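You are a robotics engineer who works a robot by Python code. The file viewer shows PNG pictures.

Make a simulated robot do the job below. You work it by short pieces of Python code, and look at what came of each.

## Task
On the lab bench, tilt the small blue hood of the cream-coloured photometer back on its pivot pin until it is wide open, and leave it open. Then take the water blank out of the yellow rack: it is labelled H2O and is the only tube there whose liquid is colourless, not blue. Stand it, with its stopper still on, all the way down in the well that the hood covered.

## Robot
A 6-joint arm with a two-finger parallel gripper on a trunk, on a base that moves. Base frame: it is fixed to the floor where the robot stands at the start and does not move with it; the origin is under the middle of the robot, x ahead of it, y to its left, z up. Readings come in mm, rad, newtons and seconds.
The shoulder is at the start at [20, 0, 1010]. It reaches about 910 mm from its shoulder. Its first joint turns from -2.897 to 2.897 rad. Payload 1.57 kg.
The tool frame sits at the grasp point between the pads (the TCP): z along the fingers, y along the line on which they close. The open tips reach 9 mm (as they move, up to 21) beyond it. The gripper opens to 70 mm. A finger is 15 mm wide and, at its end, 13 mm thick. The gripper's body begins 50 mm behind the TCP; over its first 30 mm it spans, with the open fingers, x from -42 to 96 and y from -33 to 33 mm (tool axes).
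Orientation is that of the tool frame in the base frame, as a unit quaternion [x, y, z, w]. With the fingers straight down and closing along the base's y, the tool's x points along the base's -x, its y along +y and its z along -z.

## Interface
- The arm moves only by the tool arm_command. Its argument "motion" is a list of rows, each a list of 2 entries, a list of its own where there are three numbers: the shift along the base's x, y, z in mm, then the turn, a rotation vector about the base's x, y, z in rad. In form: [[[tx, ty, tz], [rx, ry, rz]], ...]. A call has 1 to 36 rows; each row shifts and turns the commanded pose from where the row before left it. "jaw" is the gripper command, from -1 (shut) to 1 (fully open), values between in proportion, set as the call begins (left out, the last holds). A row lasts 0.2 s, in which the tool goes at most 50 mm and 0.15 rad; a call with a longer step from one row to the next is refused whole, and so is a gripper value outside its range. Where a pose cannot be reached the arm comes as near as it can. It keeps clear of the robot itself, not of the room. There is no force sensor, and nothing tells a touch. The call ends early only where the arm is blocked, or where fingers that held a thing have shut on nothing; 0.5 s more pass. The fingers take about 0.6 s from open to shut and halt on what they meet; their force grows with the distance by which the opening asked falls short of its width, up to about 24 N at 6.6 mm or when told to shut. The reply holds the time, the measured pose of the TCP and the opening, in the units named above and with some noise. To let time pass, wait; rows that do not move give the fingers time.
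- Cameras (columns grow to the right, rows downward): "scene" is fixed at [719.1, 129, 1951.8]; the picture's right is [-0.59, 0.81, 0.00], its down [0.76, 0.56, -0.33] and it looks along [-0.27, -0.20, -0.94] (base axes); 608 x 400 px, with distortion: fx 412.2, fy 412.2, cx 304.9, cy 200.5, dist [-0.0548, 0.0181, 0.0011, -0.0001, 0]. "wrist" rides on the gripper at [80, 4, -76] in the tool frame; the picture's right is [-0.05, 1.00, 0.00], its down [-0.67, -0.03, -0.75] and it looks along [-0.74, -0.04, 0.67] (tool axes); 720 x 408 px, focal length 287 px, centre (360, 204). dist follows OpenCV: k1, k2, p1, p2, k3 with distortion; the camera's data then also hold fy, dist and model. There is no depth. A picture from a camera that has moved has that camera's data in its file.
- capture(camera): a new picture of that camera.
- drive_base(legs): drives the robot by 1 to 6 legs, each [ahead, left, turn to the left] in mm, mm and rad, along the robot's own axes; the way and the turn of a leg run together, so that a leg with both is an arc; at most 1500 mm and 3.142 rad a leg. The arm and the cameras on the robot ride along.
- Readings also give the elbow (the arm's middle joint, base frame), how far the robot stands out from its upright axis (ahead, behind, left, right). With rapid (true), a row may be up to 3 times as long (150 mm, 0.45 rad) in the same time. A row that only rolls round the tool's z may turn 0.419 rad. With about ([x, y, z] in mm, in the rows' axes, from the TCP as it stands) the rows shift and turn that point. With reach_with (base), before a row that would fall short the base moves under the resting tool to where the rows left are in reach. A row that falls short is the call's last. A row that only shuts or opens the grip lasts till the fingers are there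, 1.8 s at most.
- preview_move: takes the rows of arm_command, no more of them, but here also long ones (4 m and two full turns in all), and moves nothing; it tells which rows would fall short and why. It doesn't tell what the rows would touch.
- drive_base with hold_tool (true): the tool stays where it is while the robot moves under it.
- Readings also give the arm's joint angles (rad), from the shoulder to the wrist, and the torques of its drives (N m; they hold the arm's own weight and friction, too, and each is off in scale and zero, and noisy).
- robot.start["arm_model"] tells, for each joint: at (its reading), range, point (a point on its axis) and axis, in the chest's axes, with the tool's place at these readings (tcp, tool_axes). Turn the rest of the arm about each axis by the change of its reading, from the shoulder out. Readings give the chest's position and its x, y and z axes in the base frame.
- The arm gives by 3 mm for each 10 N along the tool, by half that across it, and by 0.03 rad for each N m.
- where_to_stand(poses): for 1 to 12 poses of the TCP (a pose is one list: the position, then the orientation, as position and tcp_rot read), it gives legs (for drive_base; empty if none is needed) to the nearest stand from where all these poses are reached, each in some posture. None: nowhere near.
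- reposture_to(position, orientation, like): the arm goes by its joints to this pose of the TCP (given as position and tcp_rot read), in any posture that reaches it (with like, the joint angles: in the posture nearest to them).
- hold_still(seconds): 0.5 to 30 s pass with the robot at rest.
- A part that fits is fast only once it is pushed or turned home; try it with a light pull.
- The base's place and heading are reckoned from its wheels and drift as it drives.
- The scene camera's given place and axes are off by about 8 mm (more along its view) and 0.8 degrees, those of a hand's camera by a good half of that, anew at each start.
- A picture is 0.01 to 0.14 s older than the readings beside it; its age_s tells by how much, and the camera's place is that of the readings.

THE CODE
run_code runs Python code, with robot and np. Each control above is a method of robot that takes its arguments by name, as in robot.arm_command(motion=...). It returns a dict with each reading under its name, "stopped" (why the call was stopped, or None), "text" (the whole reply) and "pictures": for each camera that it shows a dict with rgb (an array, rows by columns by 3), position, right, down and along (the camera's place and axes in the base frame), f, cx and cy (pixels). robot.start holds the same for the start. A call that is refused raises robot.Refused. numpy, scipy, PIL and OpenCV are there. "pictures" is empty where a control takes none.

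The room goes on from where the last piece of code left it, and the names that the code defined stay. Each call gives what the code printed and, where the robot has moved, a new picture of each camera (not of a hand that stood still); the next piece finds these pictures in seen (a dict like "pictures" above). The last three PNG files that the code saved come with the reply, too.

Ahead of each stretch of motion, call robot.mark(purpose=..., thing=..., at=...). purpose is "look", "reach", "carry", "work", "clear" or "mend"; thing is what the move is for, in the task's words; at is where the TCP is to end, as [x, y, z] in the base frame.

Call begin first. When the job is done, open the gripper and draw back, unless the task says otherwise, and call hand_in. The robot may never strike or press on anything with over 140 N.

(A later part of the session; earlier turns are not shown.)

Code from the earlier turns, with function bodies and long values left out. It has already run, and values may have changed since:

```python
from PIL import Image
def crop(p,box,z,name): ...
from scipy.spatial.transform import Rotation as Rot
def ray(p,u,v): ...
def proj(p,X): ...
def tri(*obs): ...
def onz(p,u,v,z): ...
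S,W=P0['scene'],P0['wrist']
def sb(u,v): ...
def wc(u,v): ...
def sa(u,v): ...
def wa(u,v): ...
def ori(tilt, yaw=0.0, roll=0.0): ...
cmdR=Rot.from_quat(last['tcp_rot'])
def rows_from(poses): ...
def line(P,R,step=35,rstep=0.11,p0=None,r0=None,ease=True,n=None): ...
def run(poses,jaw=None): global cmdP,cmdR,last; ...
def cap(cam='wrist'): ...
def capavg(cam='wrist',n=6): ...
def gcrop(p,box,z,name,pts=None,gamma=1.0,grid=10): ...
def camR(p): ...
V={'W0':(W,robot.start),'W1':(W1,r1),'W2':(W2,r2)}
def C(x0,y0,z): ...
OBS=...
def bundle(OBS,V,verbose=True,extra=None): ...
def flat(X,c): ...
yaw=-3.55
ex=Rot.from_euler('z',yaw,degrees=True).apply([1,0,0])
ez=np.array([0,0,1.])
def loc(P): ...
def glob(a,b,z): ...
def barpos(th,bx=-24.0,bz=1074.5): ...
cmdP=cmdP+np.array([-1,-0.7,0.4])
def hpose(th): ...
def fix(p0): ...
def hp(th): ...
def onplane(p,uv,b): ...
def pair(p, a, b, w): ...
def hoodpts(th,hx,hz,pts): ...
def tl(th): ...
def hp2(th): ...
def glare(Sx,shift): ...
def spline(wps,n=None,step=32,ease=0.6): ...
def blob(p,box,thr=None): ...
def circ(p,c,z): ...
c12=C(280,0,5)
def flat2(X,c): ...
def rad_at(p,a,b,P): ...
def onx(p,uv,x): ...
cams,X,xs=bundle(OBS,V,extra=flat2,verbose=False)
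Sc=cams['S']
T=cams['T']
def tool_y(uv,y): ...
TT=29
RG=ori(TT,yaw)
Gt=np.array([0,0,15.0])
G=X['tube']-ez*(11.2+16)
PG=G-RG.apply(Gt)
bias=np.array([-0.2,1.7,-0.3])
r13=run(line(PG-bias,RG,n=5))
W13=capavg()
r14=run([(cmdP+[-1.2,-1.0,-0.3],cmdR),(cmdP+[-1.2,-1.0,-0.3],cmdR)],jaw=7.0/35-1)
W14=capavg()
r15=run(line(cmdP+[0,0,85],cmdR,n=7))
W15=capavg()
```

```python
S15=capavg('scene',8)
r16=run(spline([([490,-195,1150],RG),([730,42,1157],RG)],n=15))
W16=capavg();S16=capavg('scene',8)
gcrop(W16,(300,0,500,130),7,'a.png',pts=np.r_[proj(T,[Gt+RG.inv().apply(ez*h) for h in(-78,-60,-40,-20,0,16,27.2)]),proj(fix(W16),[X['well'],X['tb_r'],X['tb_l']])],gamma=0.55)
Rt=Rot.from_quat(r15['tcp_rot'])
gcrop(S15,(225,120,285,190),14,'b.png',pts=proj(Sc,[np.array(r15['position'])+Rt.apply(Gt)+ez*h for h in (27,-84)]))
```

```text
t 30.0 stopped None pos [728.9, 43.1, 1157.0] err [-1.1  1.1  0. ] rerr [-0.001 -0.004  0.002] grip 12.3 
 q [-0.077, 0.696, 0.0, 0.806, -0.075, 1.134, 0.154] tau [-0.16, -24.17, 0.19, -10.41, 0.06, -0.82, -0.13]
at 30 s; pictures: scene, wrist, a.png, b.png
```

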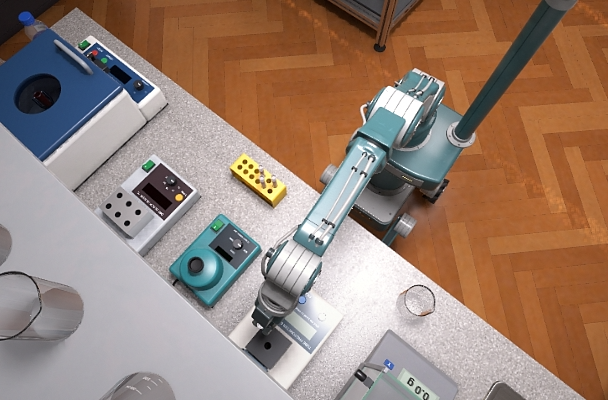

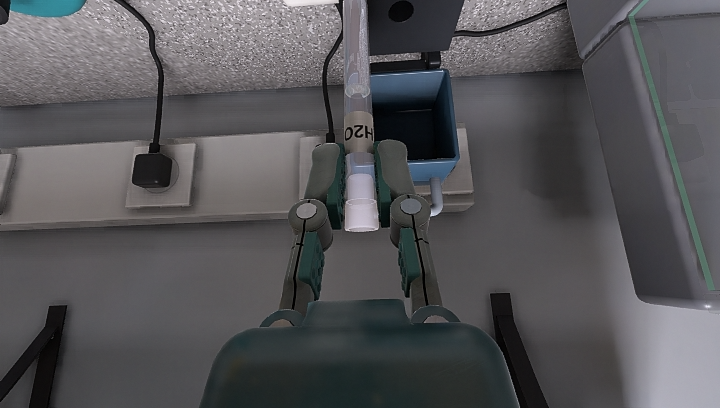

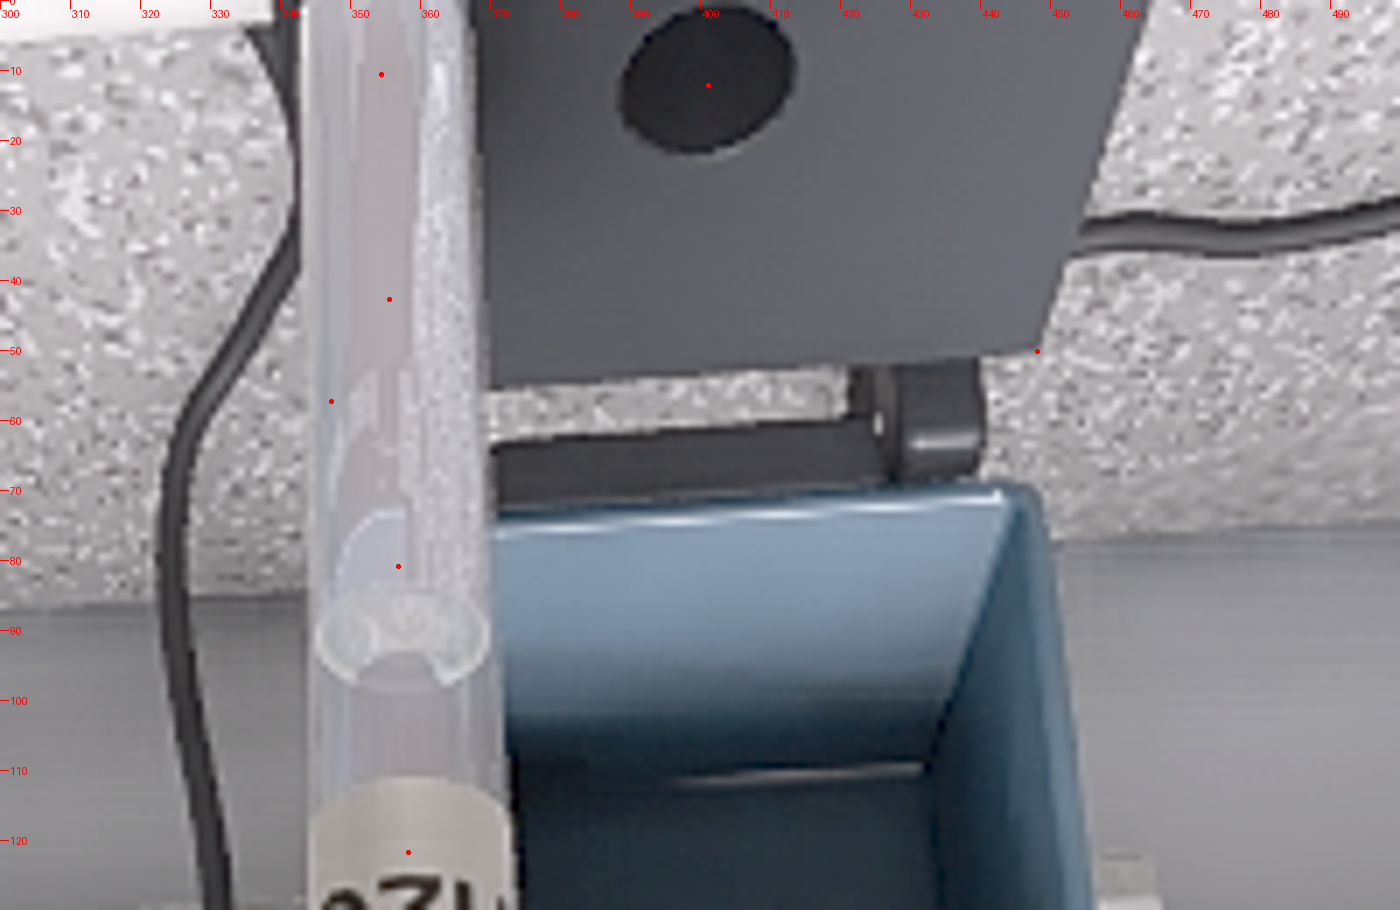

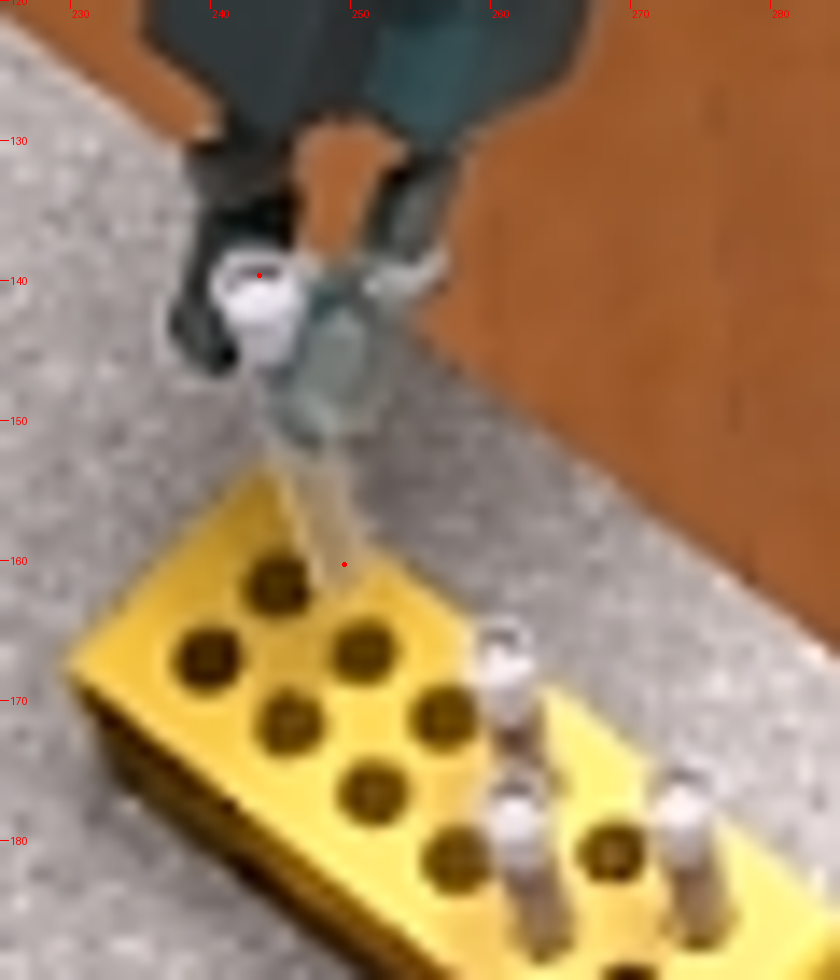

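```python
c13=C(270,40,5);c14=C(270,0,5);c16=C(300,0,7)
V.update({'W13':(W13,r13),'W14':(W14,r14),'W16':(W16,r16)})
OBS['k1'].update(W13=c13(189,296),W14=c14(206,496));OBS['k2'].update(W13=c13(235,409),W14=c14(249,606))
OBS['k5'].update(W13=c13(668,267),W14=c14(680,469));OBS['k4'].update(W13=c13(652,385),W14=c14(662,582))
OBS['tube'].update(W13=c13(447,958))
cw16=blob(W16,(383,0,418,27));F16=fix(W16);print(circ(F16,cw16,X['well'][2]))
OBS['well']['W16']=tuple(proj(F16,circ(F16,cw16,X['well'][2])[0])[0]);OBS['tb_l']['W16']=c16(1038,352)
OBS['brk']['W16']=(59,305.3)
cams,X,xs=bundle(OBS,V,extra=flat2,verbose=False)
Sc=cams['S'];T=cams['T'];print(xs[:12],X['tube'],X['well'],(X['k1']+X['k5'])/2)
for n in ['k1','k2','k4','k5','tube','well','tb_l','brk']:print(n,{k:round(float(np.linalg.norm(proj(cams[k],X[n])[0]-uv)),1) for k,uv in OBS[n].items()})
def toolpose(c):
    Rt=camR(c)*camR(T).inv();return c['position']-Rt.apply(T['position']),Rt
P14,R14=toolpose(cams['W14']);P16,R16=toolpose(cams['W16']);print(P14,P16,(R16*R14.inv()).as_rotvec())
hole=(X['k1']+X['k5'])/2
ax=[R14.inv().apply(np.r_[hole[:2],z]-P14) for z in (1027.4,1016,968,940,920)]
print(np.array(ax),proj(T,ax))
for a in ax:print(P16+R16.apply(a)-X['well'])
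g=W16['rgb'].astype(float).mean(2)
for v in (2,8,14,20,26,32,60,90,116,225):
    row=g[v-1:v+2,335:385].mean(0);print(v,row.round().astype(int).tolist())
```

```text
(array([ 762.964,   65.538, 1041.874]), np.float64(14.215931904968416))
[-2.198 -1.747  1.117 -0.     0.002 -0.001 -2.343  1.154 -0.057 -0.002  0.002  0.013] [ 444.411 -246.713 1027.316] [ 763.247   65.738 1041.882] [ 444.533 -246.712  968.059]
k1 {'S': 0.3, 'W0': 0.2, 'W12': 0.2, 'W13': 0.0, 'W14': 0.0}
k2 {'S': 0.3, 'W0': 0.1, 'W12': 0.2, 'W13': 0.1, 'W14': 0.1}
k4 {'S': 0.3, 'W0': 0.2, 'W12': 0.3, 'W13': 0.1, 'W14': 0.2}
k5 {'S': 0.1, 'W0': 0.1, 'W12': 0.2, 'W13': 0.0, 'W14': 0.2}
tube {'S': 0.5, 'W0': 0.2, 'W12': 0.2, 'W13': 0.1}
well {'W11': 0.1, 'S': 0.0, 'W16': 0.1}
tb_l {'W11': 0.2, 'S': 0.2, 'W16': 0.2}
brk {'W1': 0.2, 'W2': 0.2, 'W3': 0.2, 'W11': 0.3, 'W16': 0.1}
[ 436.297 -246.41  1013.761] [ 728.031   42.202 1157.601] [ 0.002  0.003 -0.001]
[[-13.863   0.175  -7.856]
 [ -8.28    0.202   2.083]
 [ 15.229   0.316  43.932]
 [ 28.943   0.383  68.343]
 [ 38.739   0.43   85.78 ]] [[362.579 230.349]
 [361.659 202.279]
 [358.188  96.306]
 [356.418  42.282]
 [355.252   6.668]]
[-26.941 -23.876 129.333]
[-26.974 -23.849 117.933]
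[-27.112 -23.736  69.933]
[-27.193 -23.671  41.934]
[-27.251 -23.624  21.934]
2 [179, 165, 172, 150, 28, 27, 23, 42, 222, 144, 133, 140, 138, 138, 148, 152, 154, 129, 133, 133, 133, 131, 138, 141, 140, 125, 168, 154, 156, 150, 128, 67, 13, 19, 21, 20, 21, 22, 24, 24, 25, 27, 28, 28, 29, 30, 30, 31, 31, 32]
8 [178, 151, 53, 32, 37, 29, 21, 52, 200, 143, 121, 134, 132, 132, 125, 149, 140, 125, 127, 126, 126, 126, 125, 127, 134, 124, 162, 180, 165, 165, 145, 90, 63, 14, 19, 20, 21, 22, 24, 24, 26, 27, 27, 28, 29, 30, 30, 31, 31, 33]
14 [152, 171, 169, 157, 125, 28, 19, 50, 178, 141, 122, 126, 129, 130, 125, 146, 120, 125, 127, 125, 126, 125, 125, 123, 126, 134, 175, 182, 198, 146, 143, 108, 74, 14, 21, 23, 23, 25, 25, 27, 28, 28, 29, 30, 30, 31, 31, 32, 33, 33]
20 [160, 167, 169, 156, 152, 159, 55, 35, 146, 140, 135, 120, 129, 130, 127, 131, 123, 127, 127, 126, 127, 126, 127, 124, 114, 168, 164, 175, 148, 149, 147, 114, 75, 18, 25, 27, 27, 28, 29, 29, 30, 30, 31, 32, 33, 33, 34, 34, 35, 35]
26 [141, 140, 140, 134, 129, 133, 134, 27, 144, 143, 131, 119, 130, 130, 128, 122, 125, 127, 128, 127, 128, 126, 128, 123, 128, 192, 164, 161, 154, 157, 145, 129, 73, 51, 25, 30, 31, 32, 32, 33, 34, 34, 35, 35, 36, 36, 36, 37, 37, 38]
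32 [138, 154, 134, 125, 130, 118, 19, 23, 131, 144, 127, 119, 130, 129, 129, 123, 125, 127, 128, 128, 128, 128, 128, 121, 153, 193, 159, 176, 173, 151, 155, 147, 80, 72, 29, 36, 36, 37, 37, 37, 38, 38, 38, 39, 39, 39, 39, 40, 40, 41]
60 [117, 96, 104, 140, 134, 141, 146, 160, 142, 136, 121, 121, 119, 141, 127, 145, 144, 134, 144, 124, 127, 122, 153, 154, 155, 132, 157, 145, 167, 150, 150, 162, 143, 106, 111, 163, 119, 117, 133, 142, 143, 117, 106, 126, 123, 123, 136, 119, 112, 114]
90 [56, 57, 56, 59, 58, 59, 59, 58, 51, 100, 165, 138, 128, 138, 146, 143, 146, 149, 178, 155, 151, 150, 153, 145, 151, 151, 156, 152, 156, 145, 149, 141, 126, 135, 164, 94, 89, 85, 85, 84, 85, 85, 84, 83, 84, 85, 85, 84, 85, 85]
116 [81, 80, 81, 81, 82, 81, 81, 80, 76, 106, 109, 112, 113, 113, 111, 109, 111, 112, 113, 119, 121, 123, 126, 131, 129, 129, 127, 124, 123, 121, 119, 117, 116, 118, 119, 120, 135, 82, 6, 3, 6, 6, 6, 7, 7, 7, 7, 8, 7, 8]
225 [16, 16, 18, 16, 15, 28, 52, 65, 55, 87, 163, 156, 163, 170, 184, 189, 196, 200, 205, 208, 211, 213, 215, 215, 217, 217, 218, 217, 217, 217, 216, 214, 213, 210, 207, 203, 198, 191, 185, 177, 165, 159, 151, 161, 59, 71, 8, 10, 12, 11]
at 30 s; pictures: none, as the robot has not moved
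```

```python
r17=run(line(cmdP+[27.2,23.6,-11],cmdR,n=4))
W17=capavg();S17=capavg('scene',8)
F=fix(W17);wc_=[X['well']+7.1*np.array([np.cos(a),np.sin(a),0]) for a in np.linspace(0,6.28,16)]
gcrop(W17,(280,0,440,70),9,'a.png',pts=np.r_[proj(T,ax),proj(F,wc_+[X['tb_r'],X['tb_l']])],gamma=0.55)
P17,R17=toolpose(F)
for a in ax:print(P17+R17.apply(a)-X['well'])
gcrop(S17,(235,305,305,380),12,'b.png',pts=proj(Sc,[X['well'],X['well']+ez*118]),gamma=0.6)
```

```text
t 31.2 stopped None pos [756.9, 66.6, 1146.9] err [-0.3  1.   0.9] rerr [-0.002 -0.002 -0.001] grip 12.3 
 q [-0.11, 0.864, 0.0, 0.531, -0.089, 1.244, 0.178] tau [-0.01, -26.14, 0.03, -9.99, 0.02, -0.85, -0.11]
[  2.754   0.422 119.738]
[  2.732   0.439 108.338]
[ 2.638  0.513 60.338]
[ 2.583  0.556 32.338]
[ 2.543  0.586 12.338]
at 31 s; pictures: scene, wrist, a.png, b.png
```

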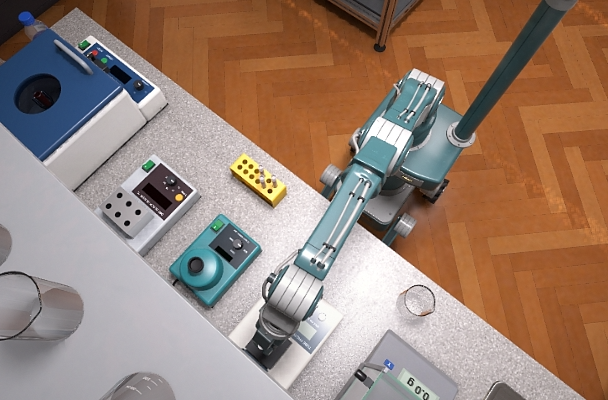

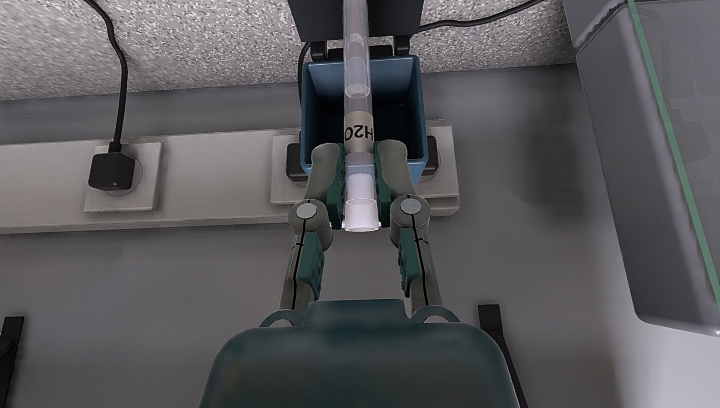

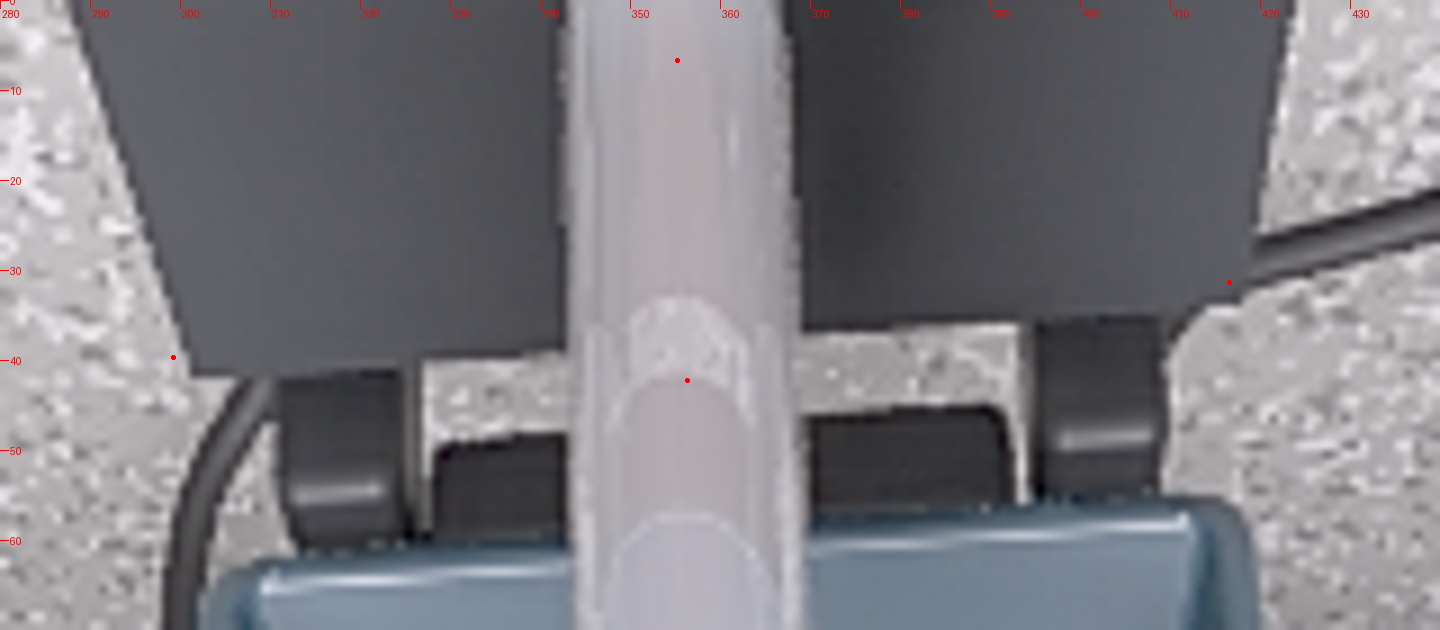

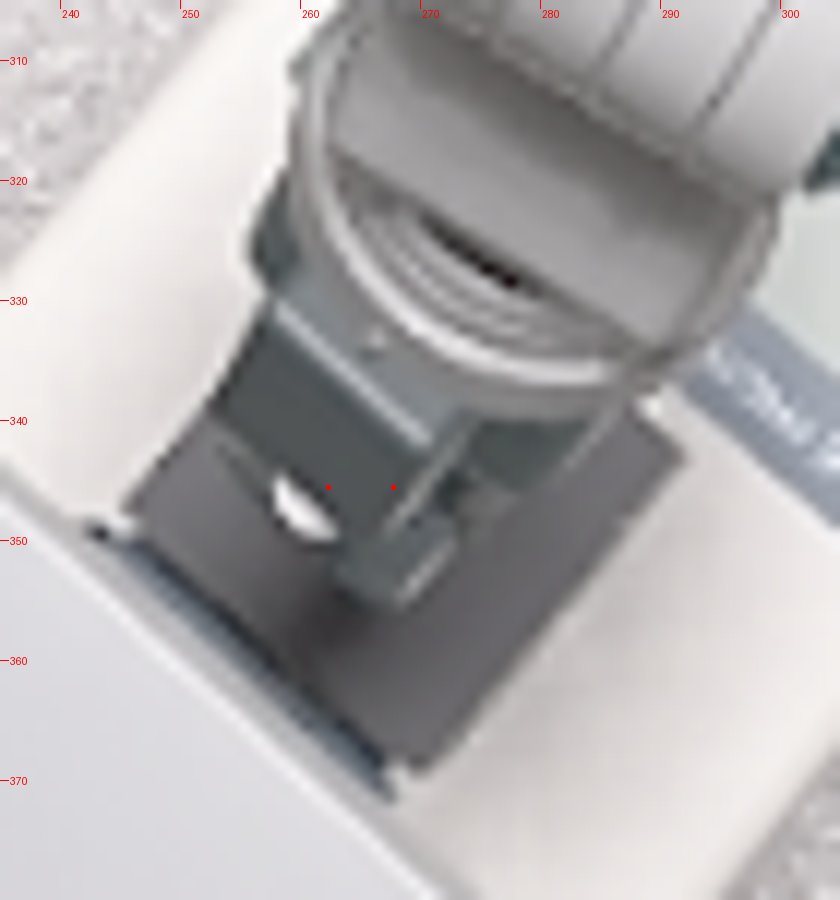

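```python
c17=C(280,0,9)
V['W17']=(W17,r17);OBS['tb_r']['W17']=c17(191,377);OBS['tb_l']['W17']=c17(1247,301);OBS['brk']['W17']=(15.3,316.3)
cams,X,xs=bundle(OBS,V,extra=flat2,verbose=False)
Sc=cams['S'];T=cams['T']
P14,R14=toolpose(cams['W14']);P17,R17=toolpose(cams['W17']);hole=(X['k1']+X['k5'])/2
ax=[R14.inv().apply(np.r_[hole[:2],z]-P14) for z in (1027.4,1016,968,940,920)]
e=P17+R17.apply(ax[-1])-X['well'];print(P17,e)
assert np.linalg.norm(e[:2])<2.2
p1=cmdP+[-0.8*e[0],-0.8*e[1],-3]
r18=run([(p1,cmdR)]+[(p1-ez*d,cmdR) for d in (3,6,9,12)])
W18=capavg();F=fix(W18)
gcrop(W18,(280,0,440,240),5,'a.png',pts=np.r_[proj(T,ax),proj(F,wc_+[X['tb_r'],X['tb_l']])],gamma=0.55)
```

```text
[ 757.073   65.882 1147.641] [ 1.519 -0.343 12.001]
t 32.5 stopped None pos [756.6, 69.4, 1131.7] err [0.616 3.526 0.7  ] rerr [-0.001 -0.002 -0.   ] grip 12.3 
 q [-0.112, 0.827, 0.0, 0.642, -0.093, 1.171, 0.188] tau [-0.58, -25.99, -0.17, -10.28, -0.05, -0.8, -0.05]
at 33 s; pictures: scene, wrist, a.png
```

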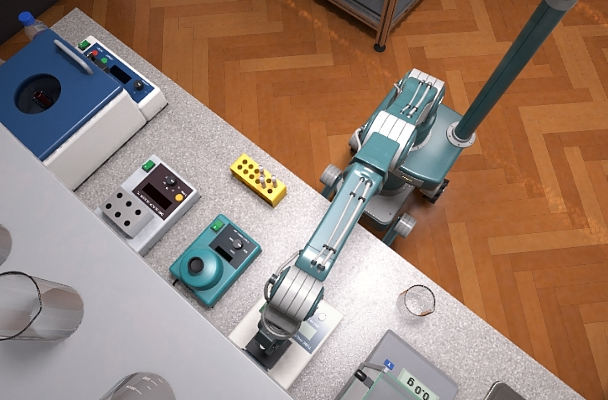

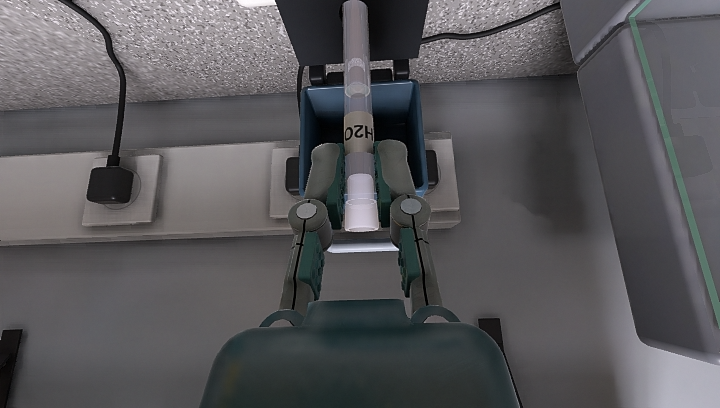

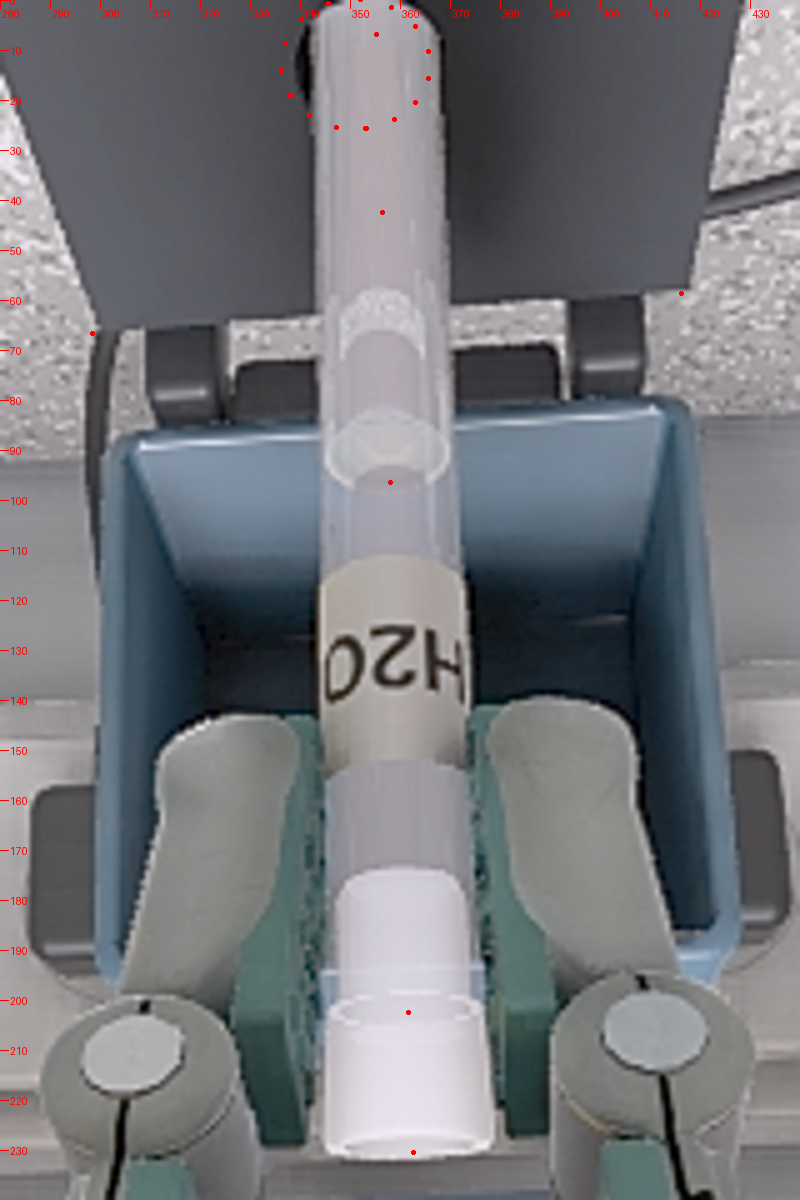

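```python
p1=cmdP+[0,-0.7,-4]
r19=run([(p1,cmdR)]+[(p1-ez*d,cmdR) for d in (8,17,26,35,42,47,51,53.5)])
W19=capavg();F=fix(W19)
gcrop(W19,(280,60,440,240),6,'a.png',pts=np.r_[proj(T,ax),proj(F,wc_+[X['tb_r'],X['tb_l']])],gamma=0.5)
```

```text
t 34.6 stopped None pos [754.7, 65.6, 1074.0] err [-1.284  0.426  0.5  ] rerr [-0.001 -0.002 -0.   ] grip 12.3 
 q [-0.112, 0.792, 0.0, 0.867, -0.103, 0.981, 0.208] tau [-0.38, -25.12, -0.07, -11.02, 0.01, -0.7, -0.09]
at 35 s; pictures: scene, wrist, a.png
```

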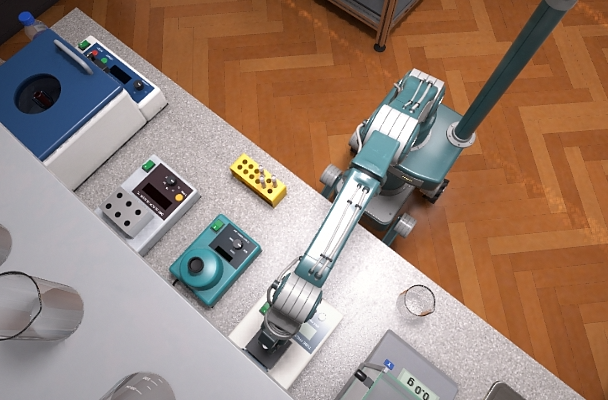

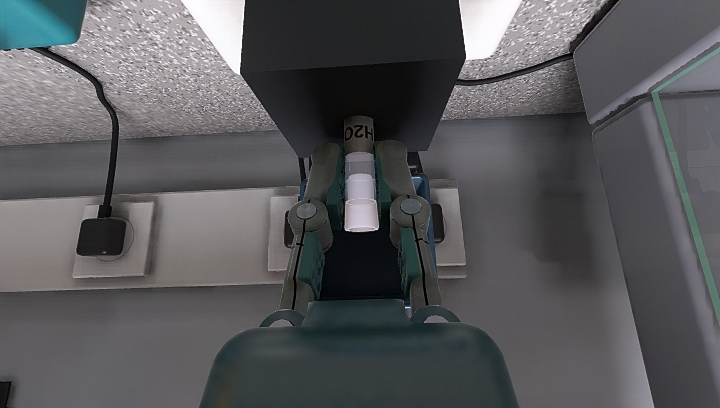

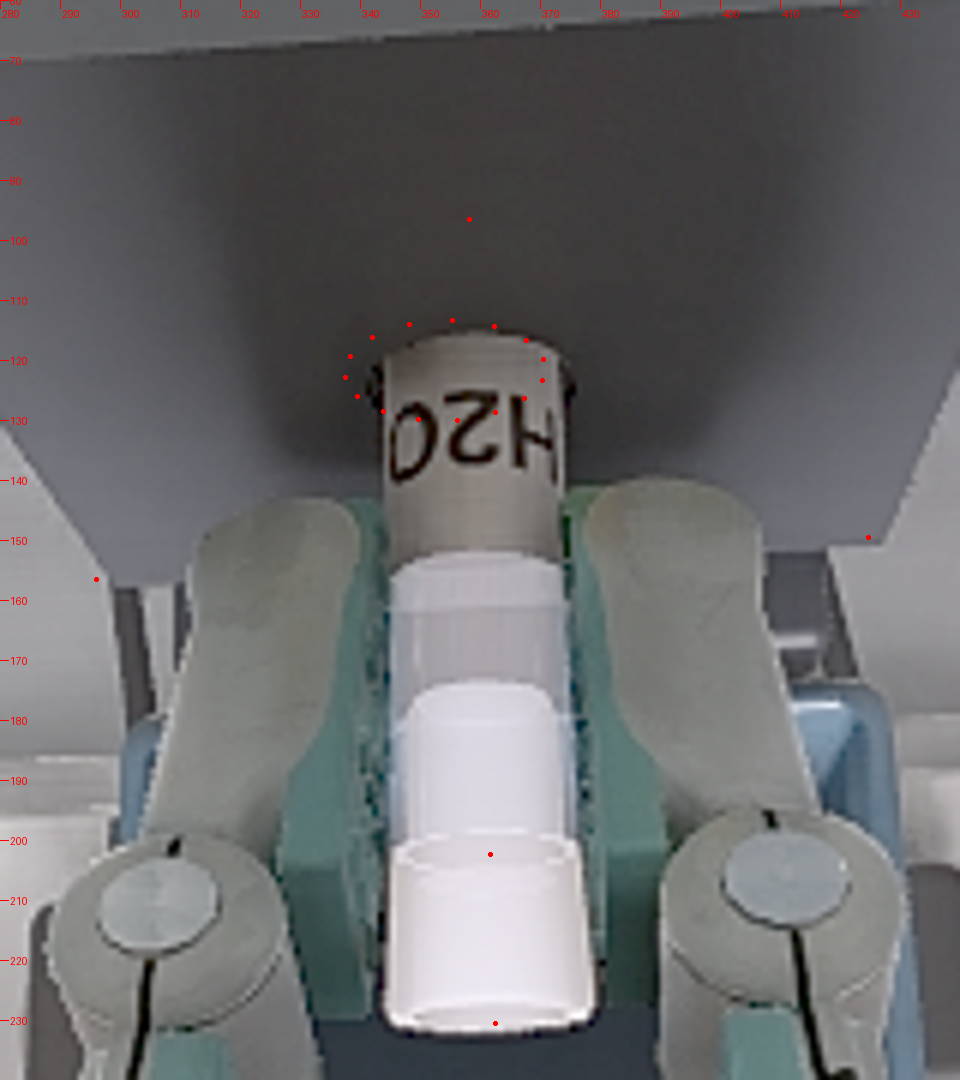

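```python
r20=run([(cmdP-ez*d,cmdR) for d in (2,3.7,5)])
W20=capavg();F=fix(W20)
gcrop(W20,(280,60,440,240),6,'a.png',pts=np.r_[proj(T,ax),proj(F,[X['tb_r'],X['tb_l']])],gamma=0.5)
```

```text
t 35.5 stopped None pos [756.0, 66.7, 1068.9] err [0.016 1.526 0.4  ] rerr [-0.002 -0.002 -0.001] grip 12.3 
 q [-0.112, 0.796, 0.0, 0.873, -0.103, 0.972, 0.209] tau [-1.27, -24.15, -0.13, -10.18, 0.01, -0.8, -0.02]
at 36 s; pictures: scene, wrist, a.png
```

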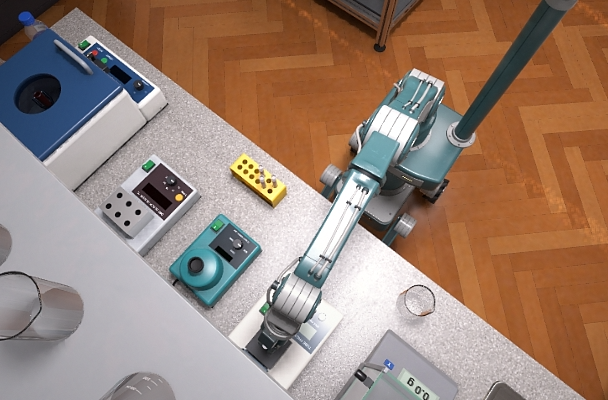

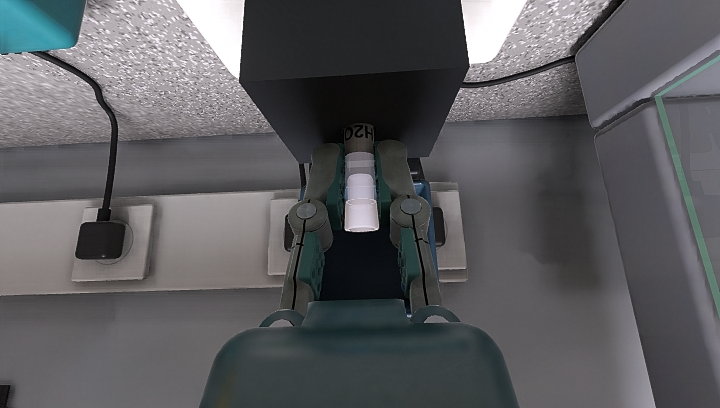

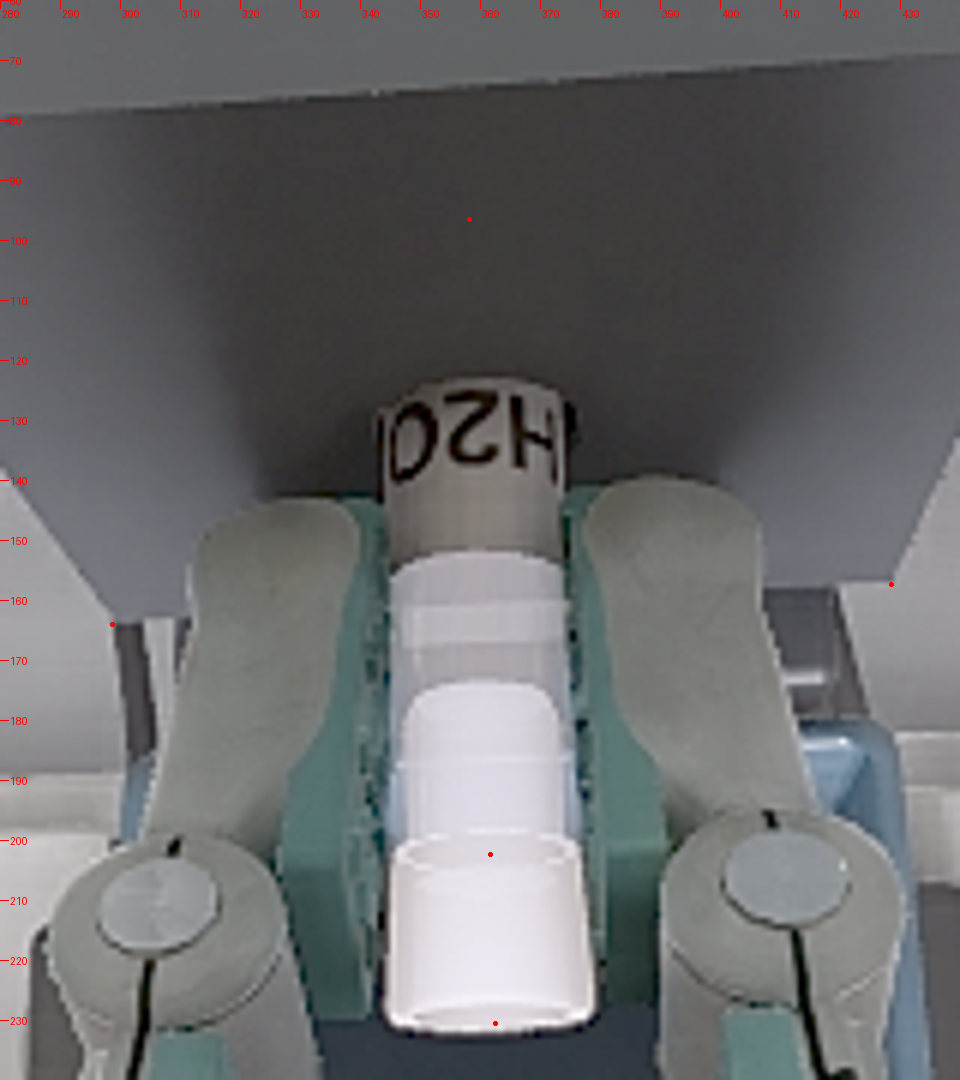

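```python
r21=run([(cmdP-ez*d,cmdR) for d in (1.2,2.2)])
W21=capavg();F=fix(W21)
gcrop(W21,(280,60,440,240),6,'a.png',pts=np.r_[proj(T,ax),proj(F,[X['tb_r'],X['tb_l']])],gamma=0.5)
```

```text
t 36.0 stopped None pos [755.5, 66.8, 1068.9] err [-0.484  1.626  2.6  ] rerr [-0.003 -0.008 -0.001] grip 12.3 
 q [-0.112, 0.792, 0.0, 0.881, -0.105, 0.962, 0.211] tau [-0.65, -21.71, -0.04, -8.01, 0.06, -0.24, -0.03]
at 36 s; pictures: scene, wrist, a.png
```

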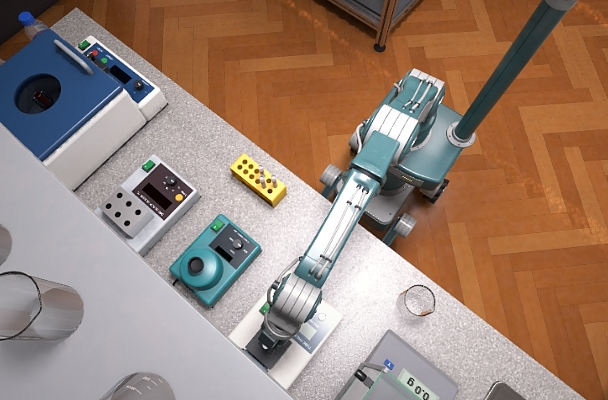

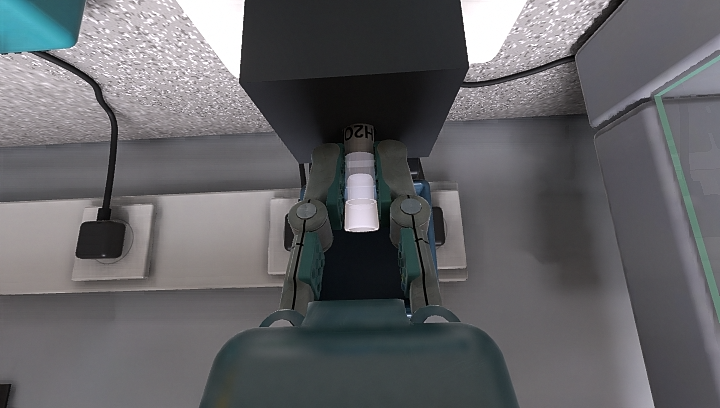

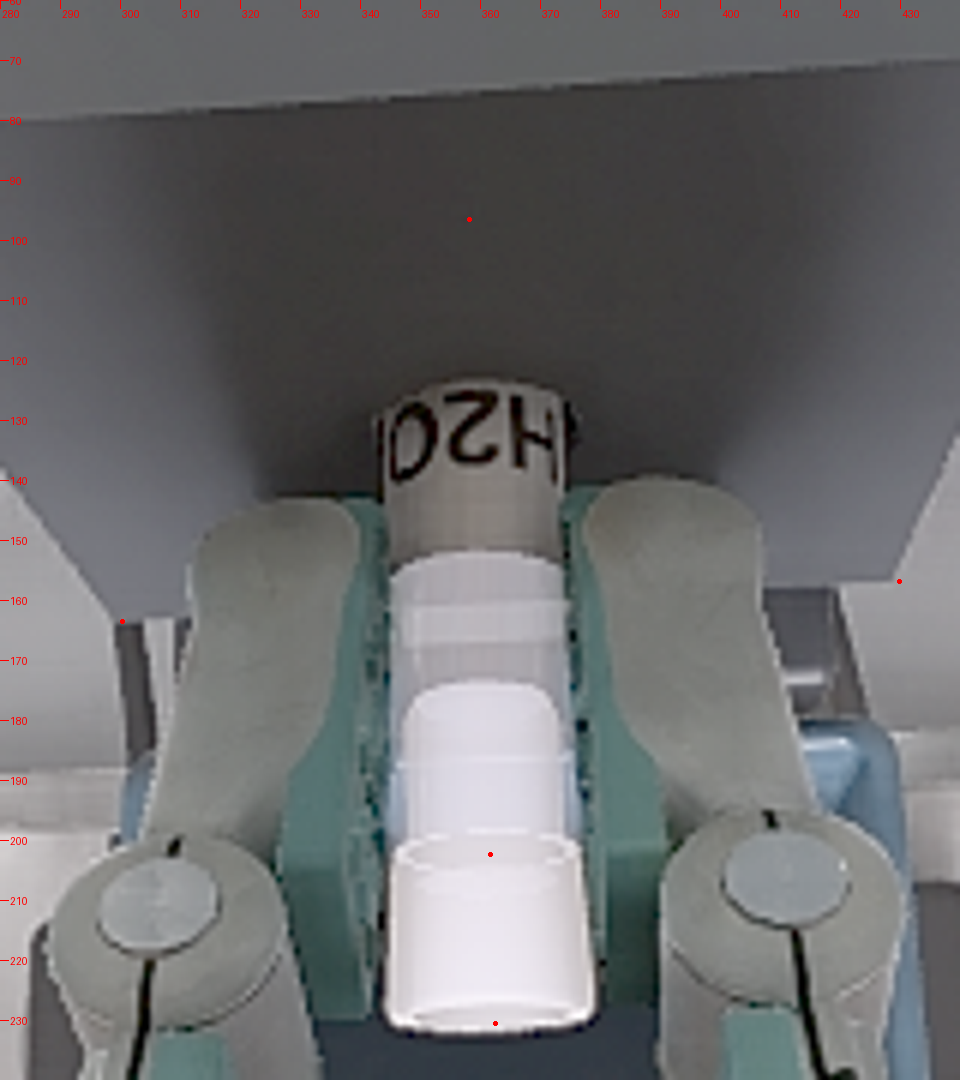

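```python
end=cmdP-95*ex+75*ez
robot.mark(purpose='clear',thing='water blank in the photometer well',at=end.tolist())
r22=run([(cmdP+1.5*ez,cmdR),(cmdP+2.5*ez,cmdR)],jaw=1)
W22=capavg(n=3)
assert r22['grip_width']>40
r23=run(line(end,cmdR,n=6))
W23=capavg();S23=capavg('scene',8);F=fix(W23)
gcrop(W22,(280,60,440,240),5,'c.png',gamma=0.5)
gcrop(W23,(290,40,430,230),6,'a.png',pts=proj(F,[X['well'],X['well']+ez*41,X['tb_r'],X['tb_l']]),gamma=0.6)
im=Image.new('RGB',(1216,400));im.paste(Image.fromarray(S['rgb']),(0,0));im.paste(Image.fromarray(S23['rgb']),(608,0));im.save('b.png')
```

```text
t 37.0 stopped None pos [755.6, 66.7, 1069.9] err [-0.384  1.526  1.1  ] rerr [-0.005  0.003  0.001] grip 69.7 
 q [-0.112, 0.799, 0.0, 0.867, -0.105, 0.979, 0.209] tau [-0.41, -25.33, -0.11, -10.74, -0.02, -0.75, -0.08]
t 38.6 stopped None pos [660.4, 71.9, 1141.7] err [-0.767  0.843  0.4  ] rerr [-0.005  0.003  0.001] grip 69.7 
 q [-0.14, 0.452, 0.0, 1.248, -0.124, 0.948, 0.248] tau [-0.4, -19.63, 0.07, -10.81, 0.05, -0.73, -0.1]
at 39 s; pictures: scene, wrist, c.png, a.png, b.png
```

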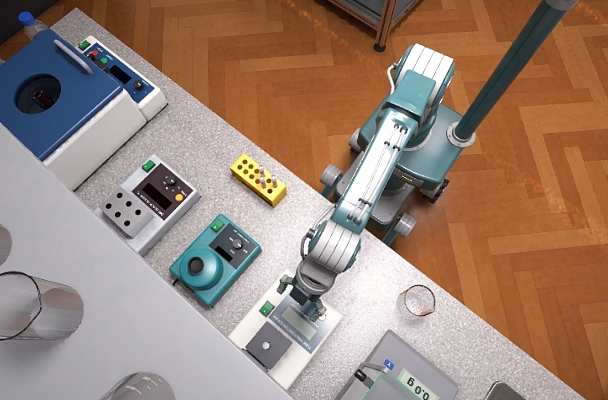

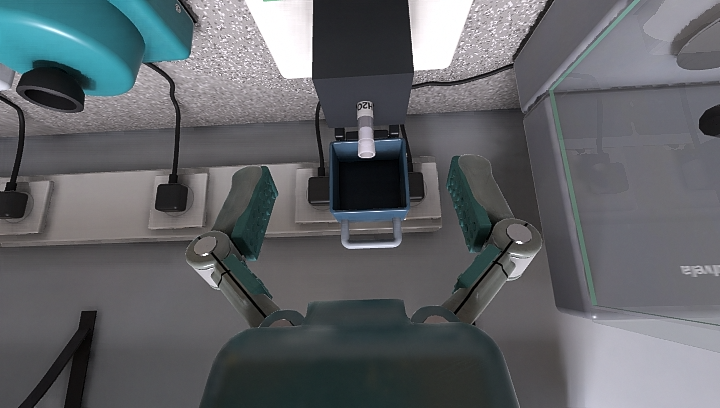

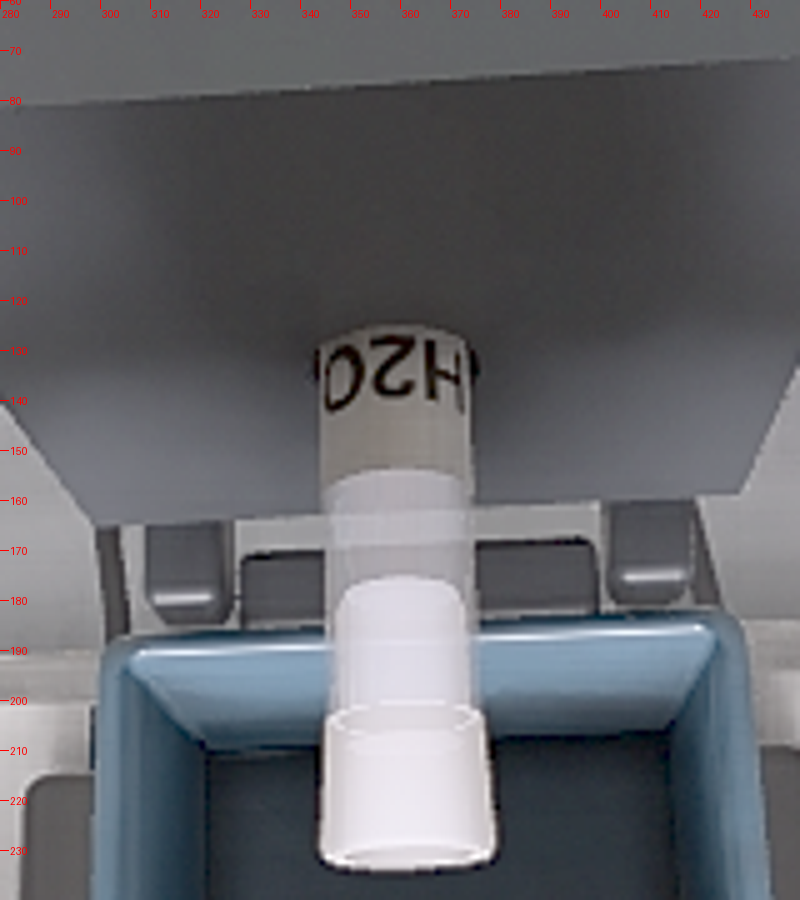

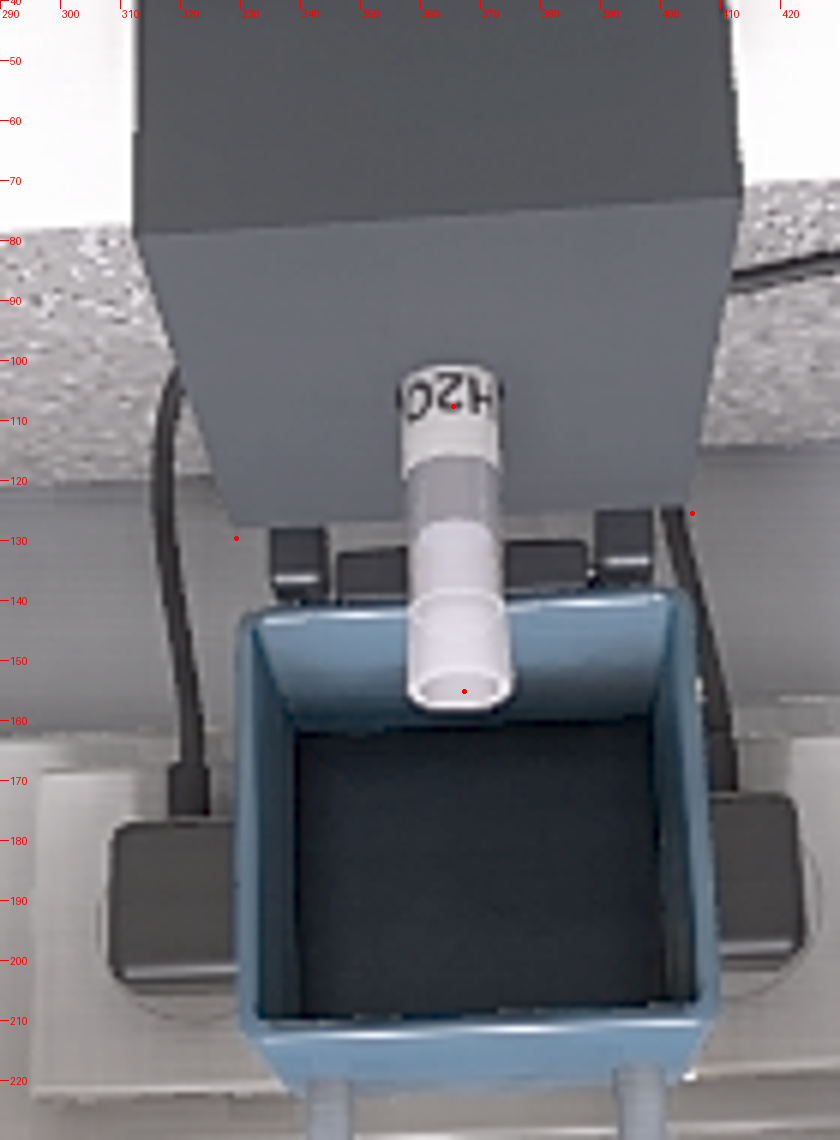

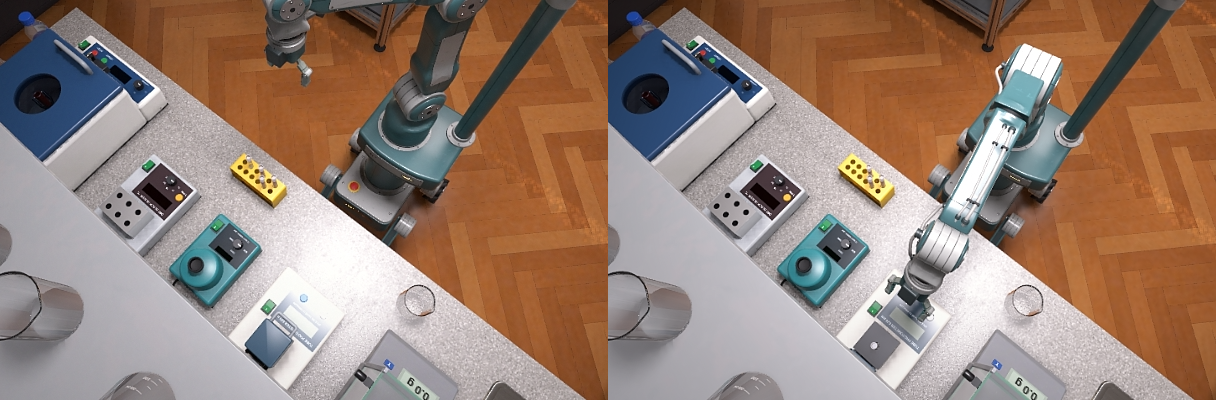

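Request:
hand_in()

```text
Handed in.
```

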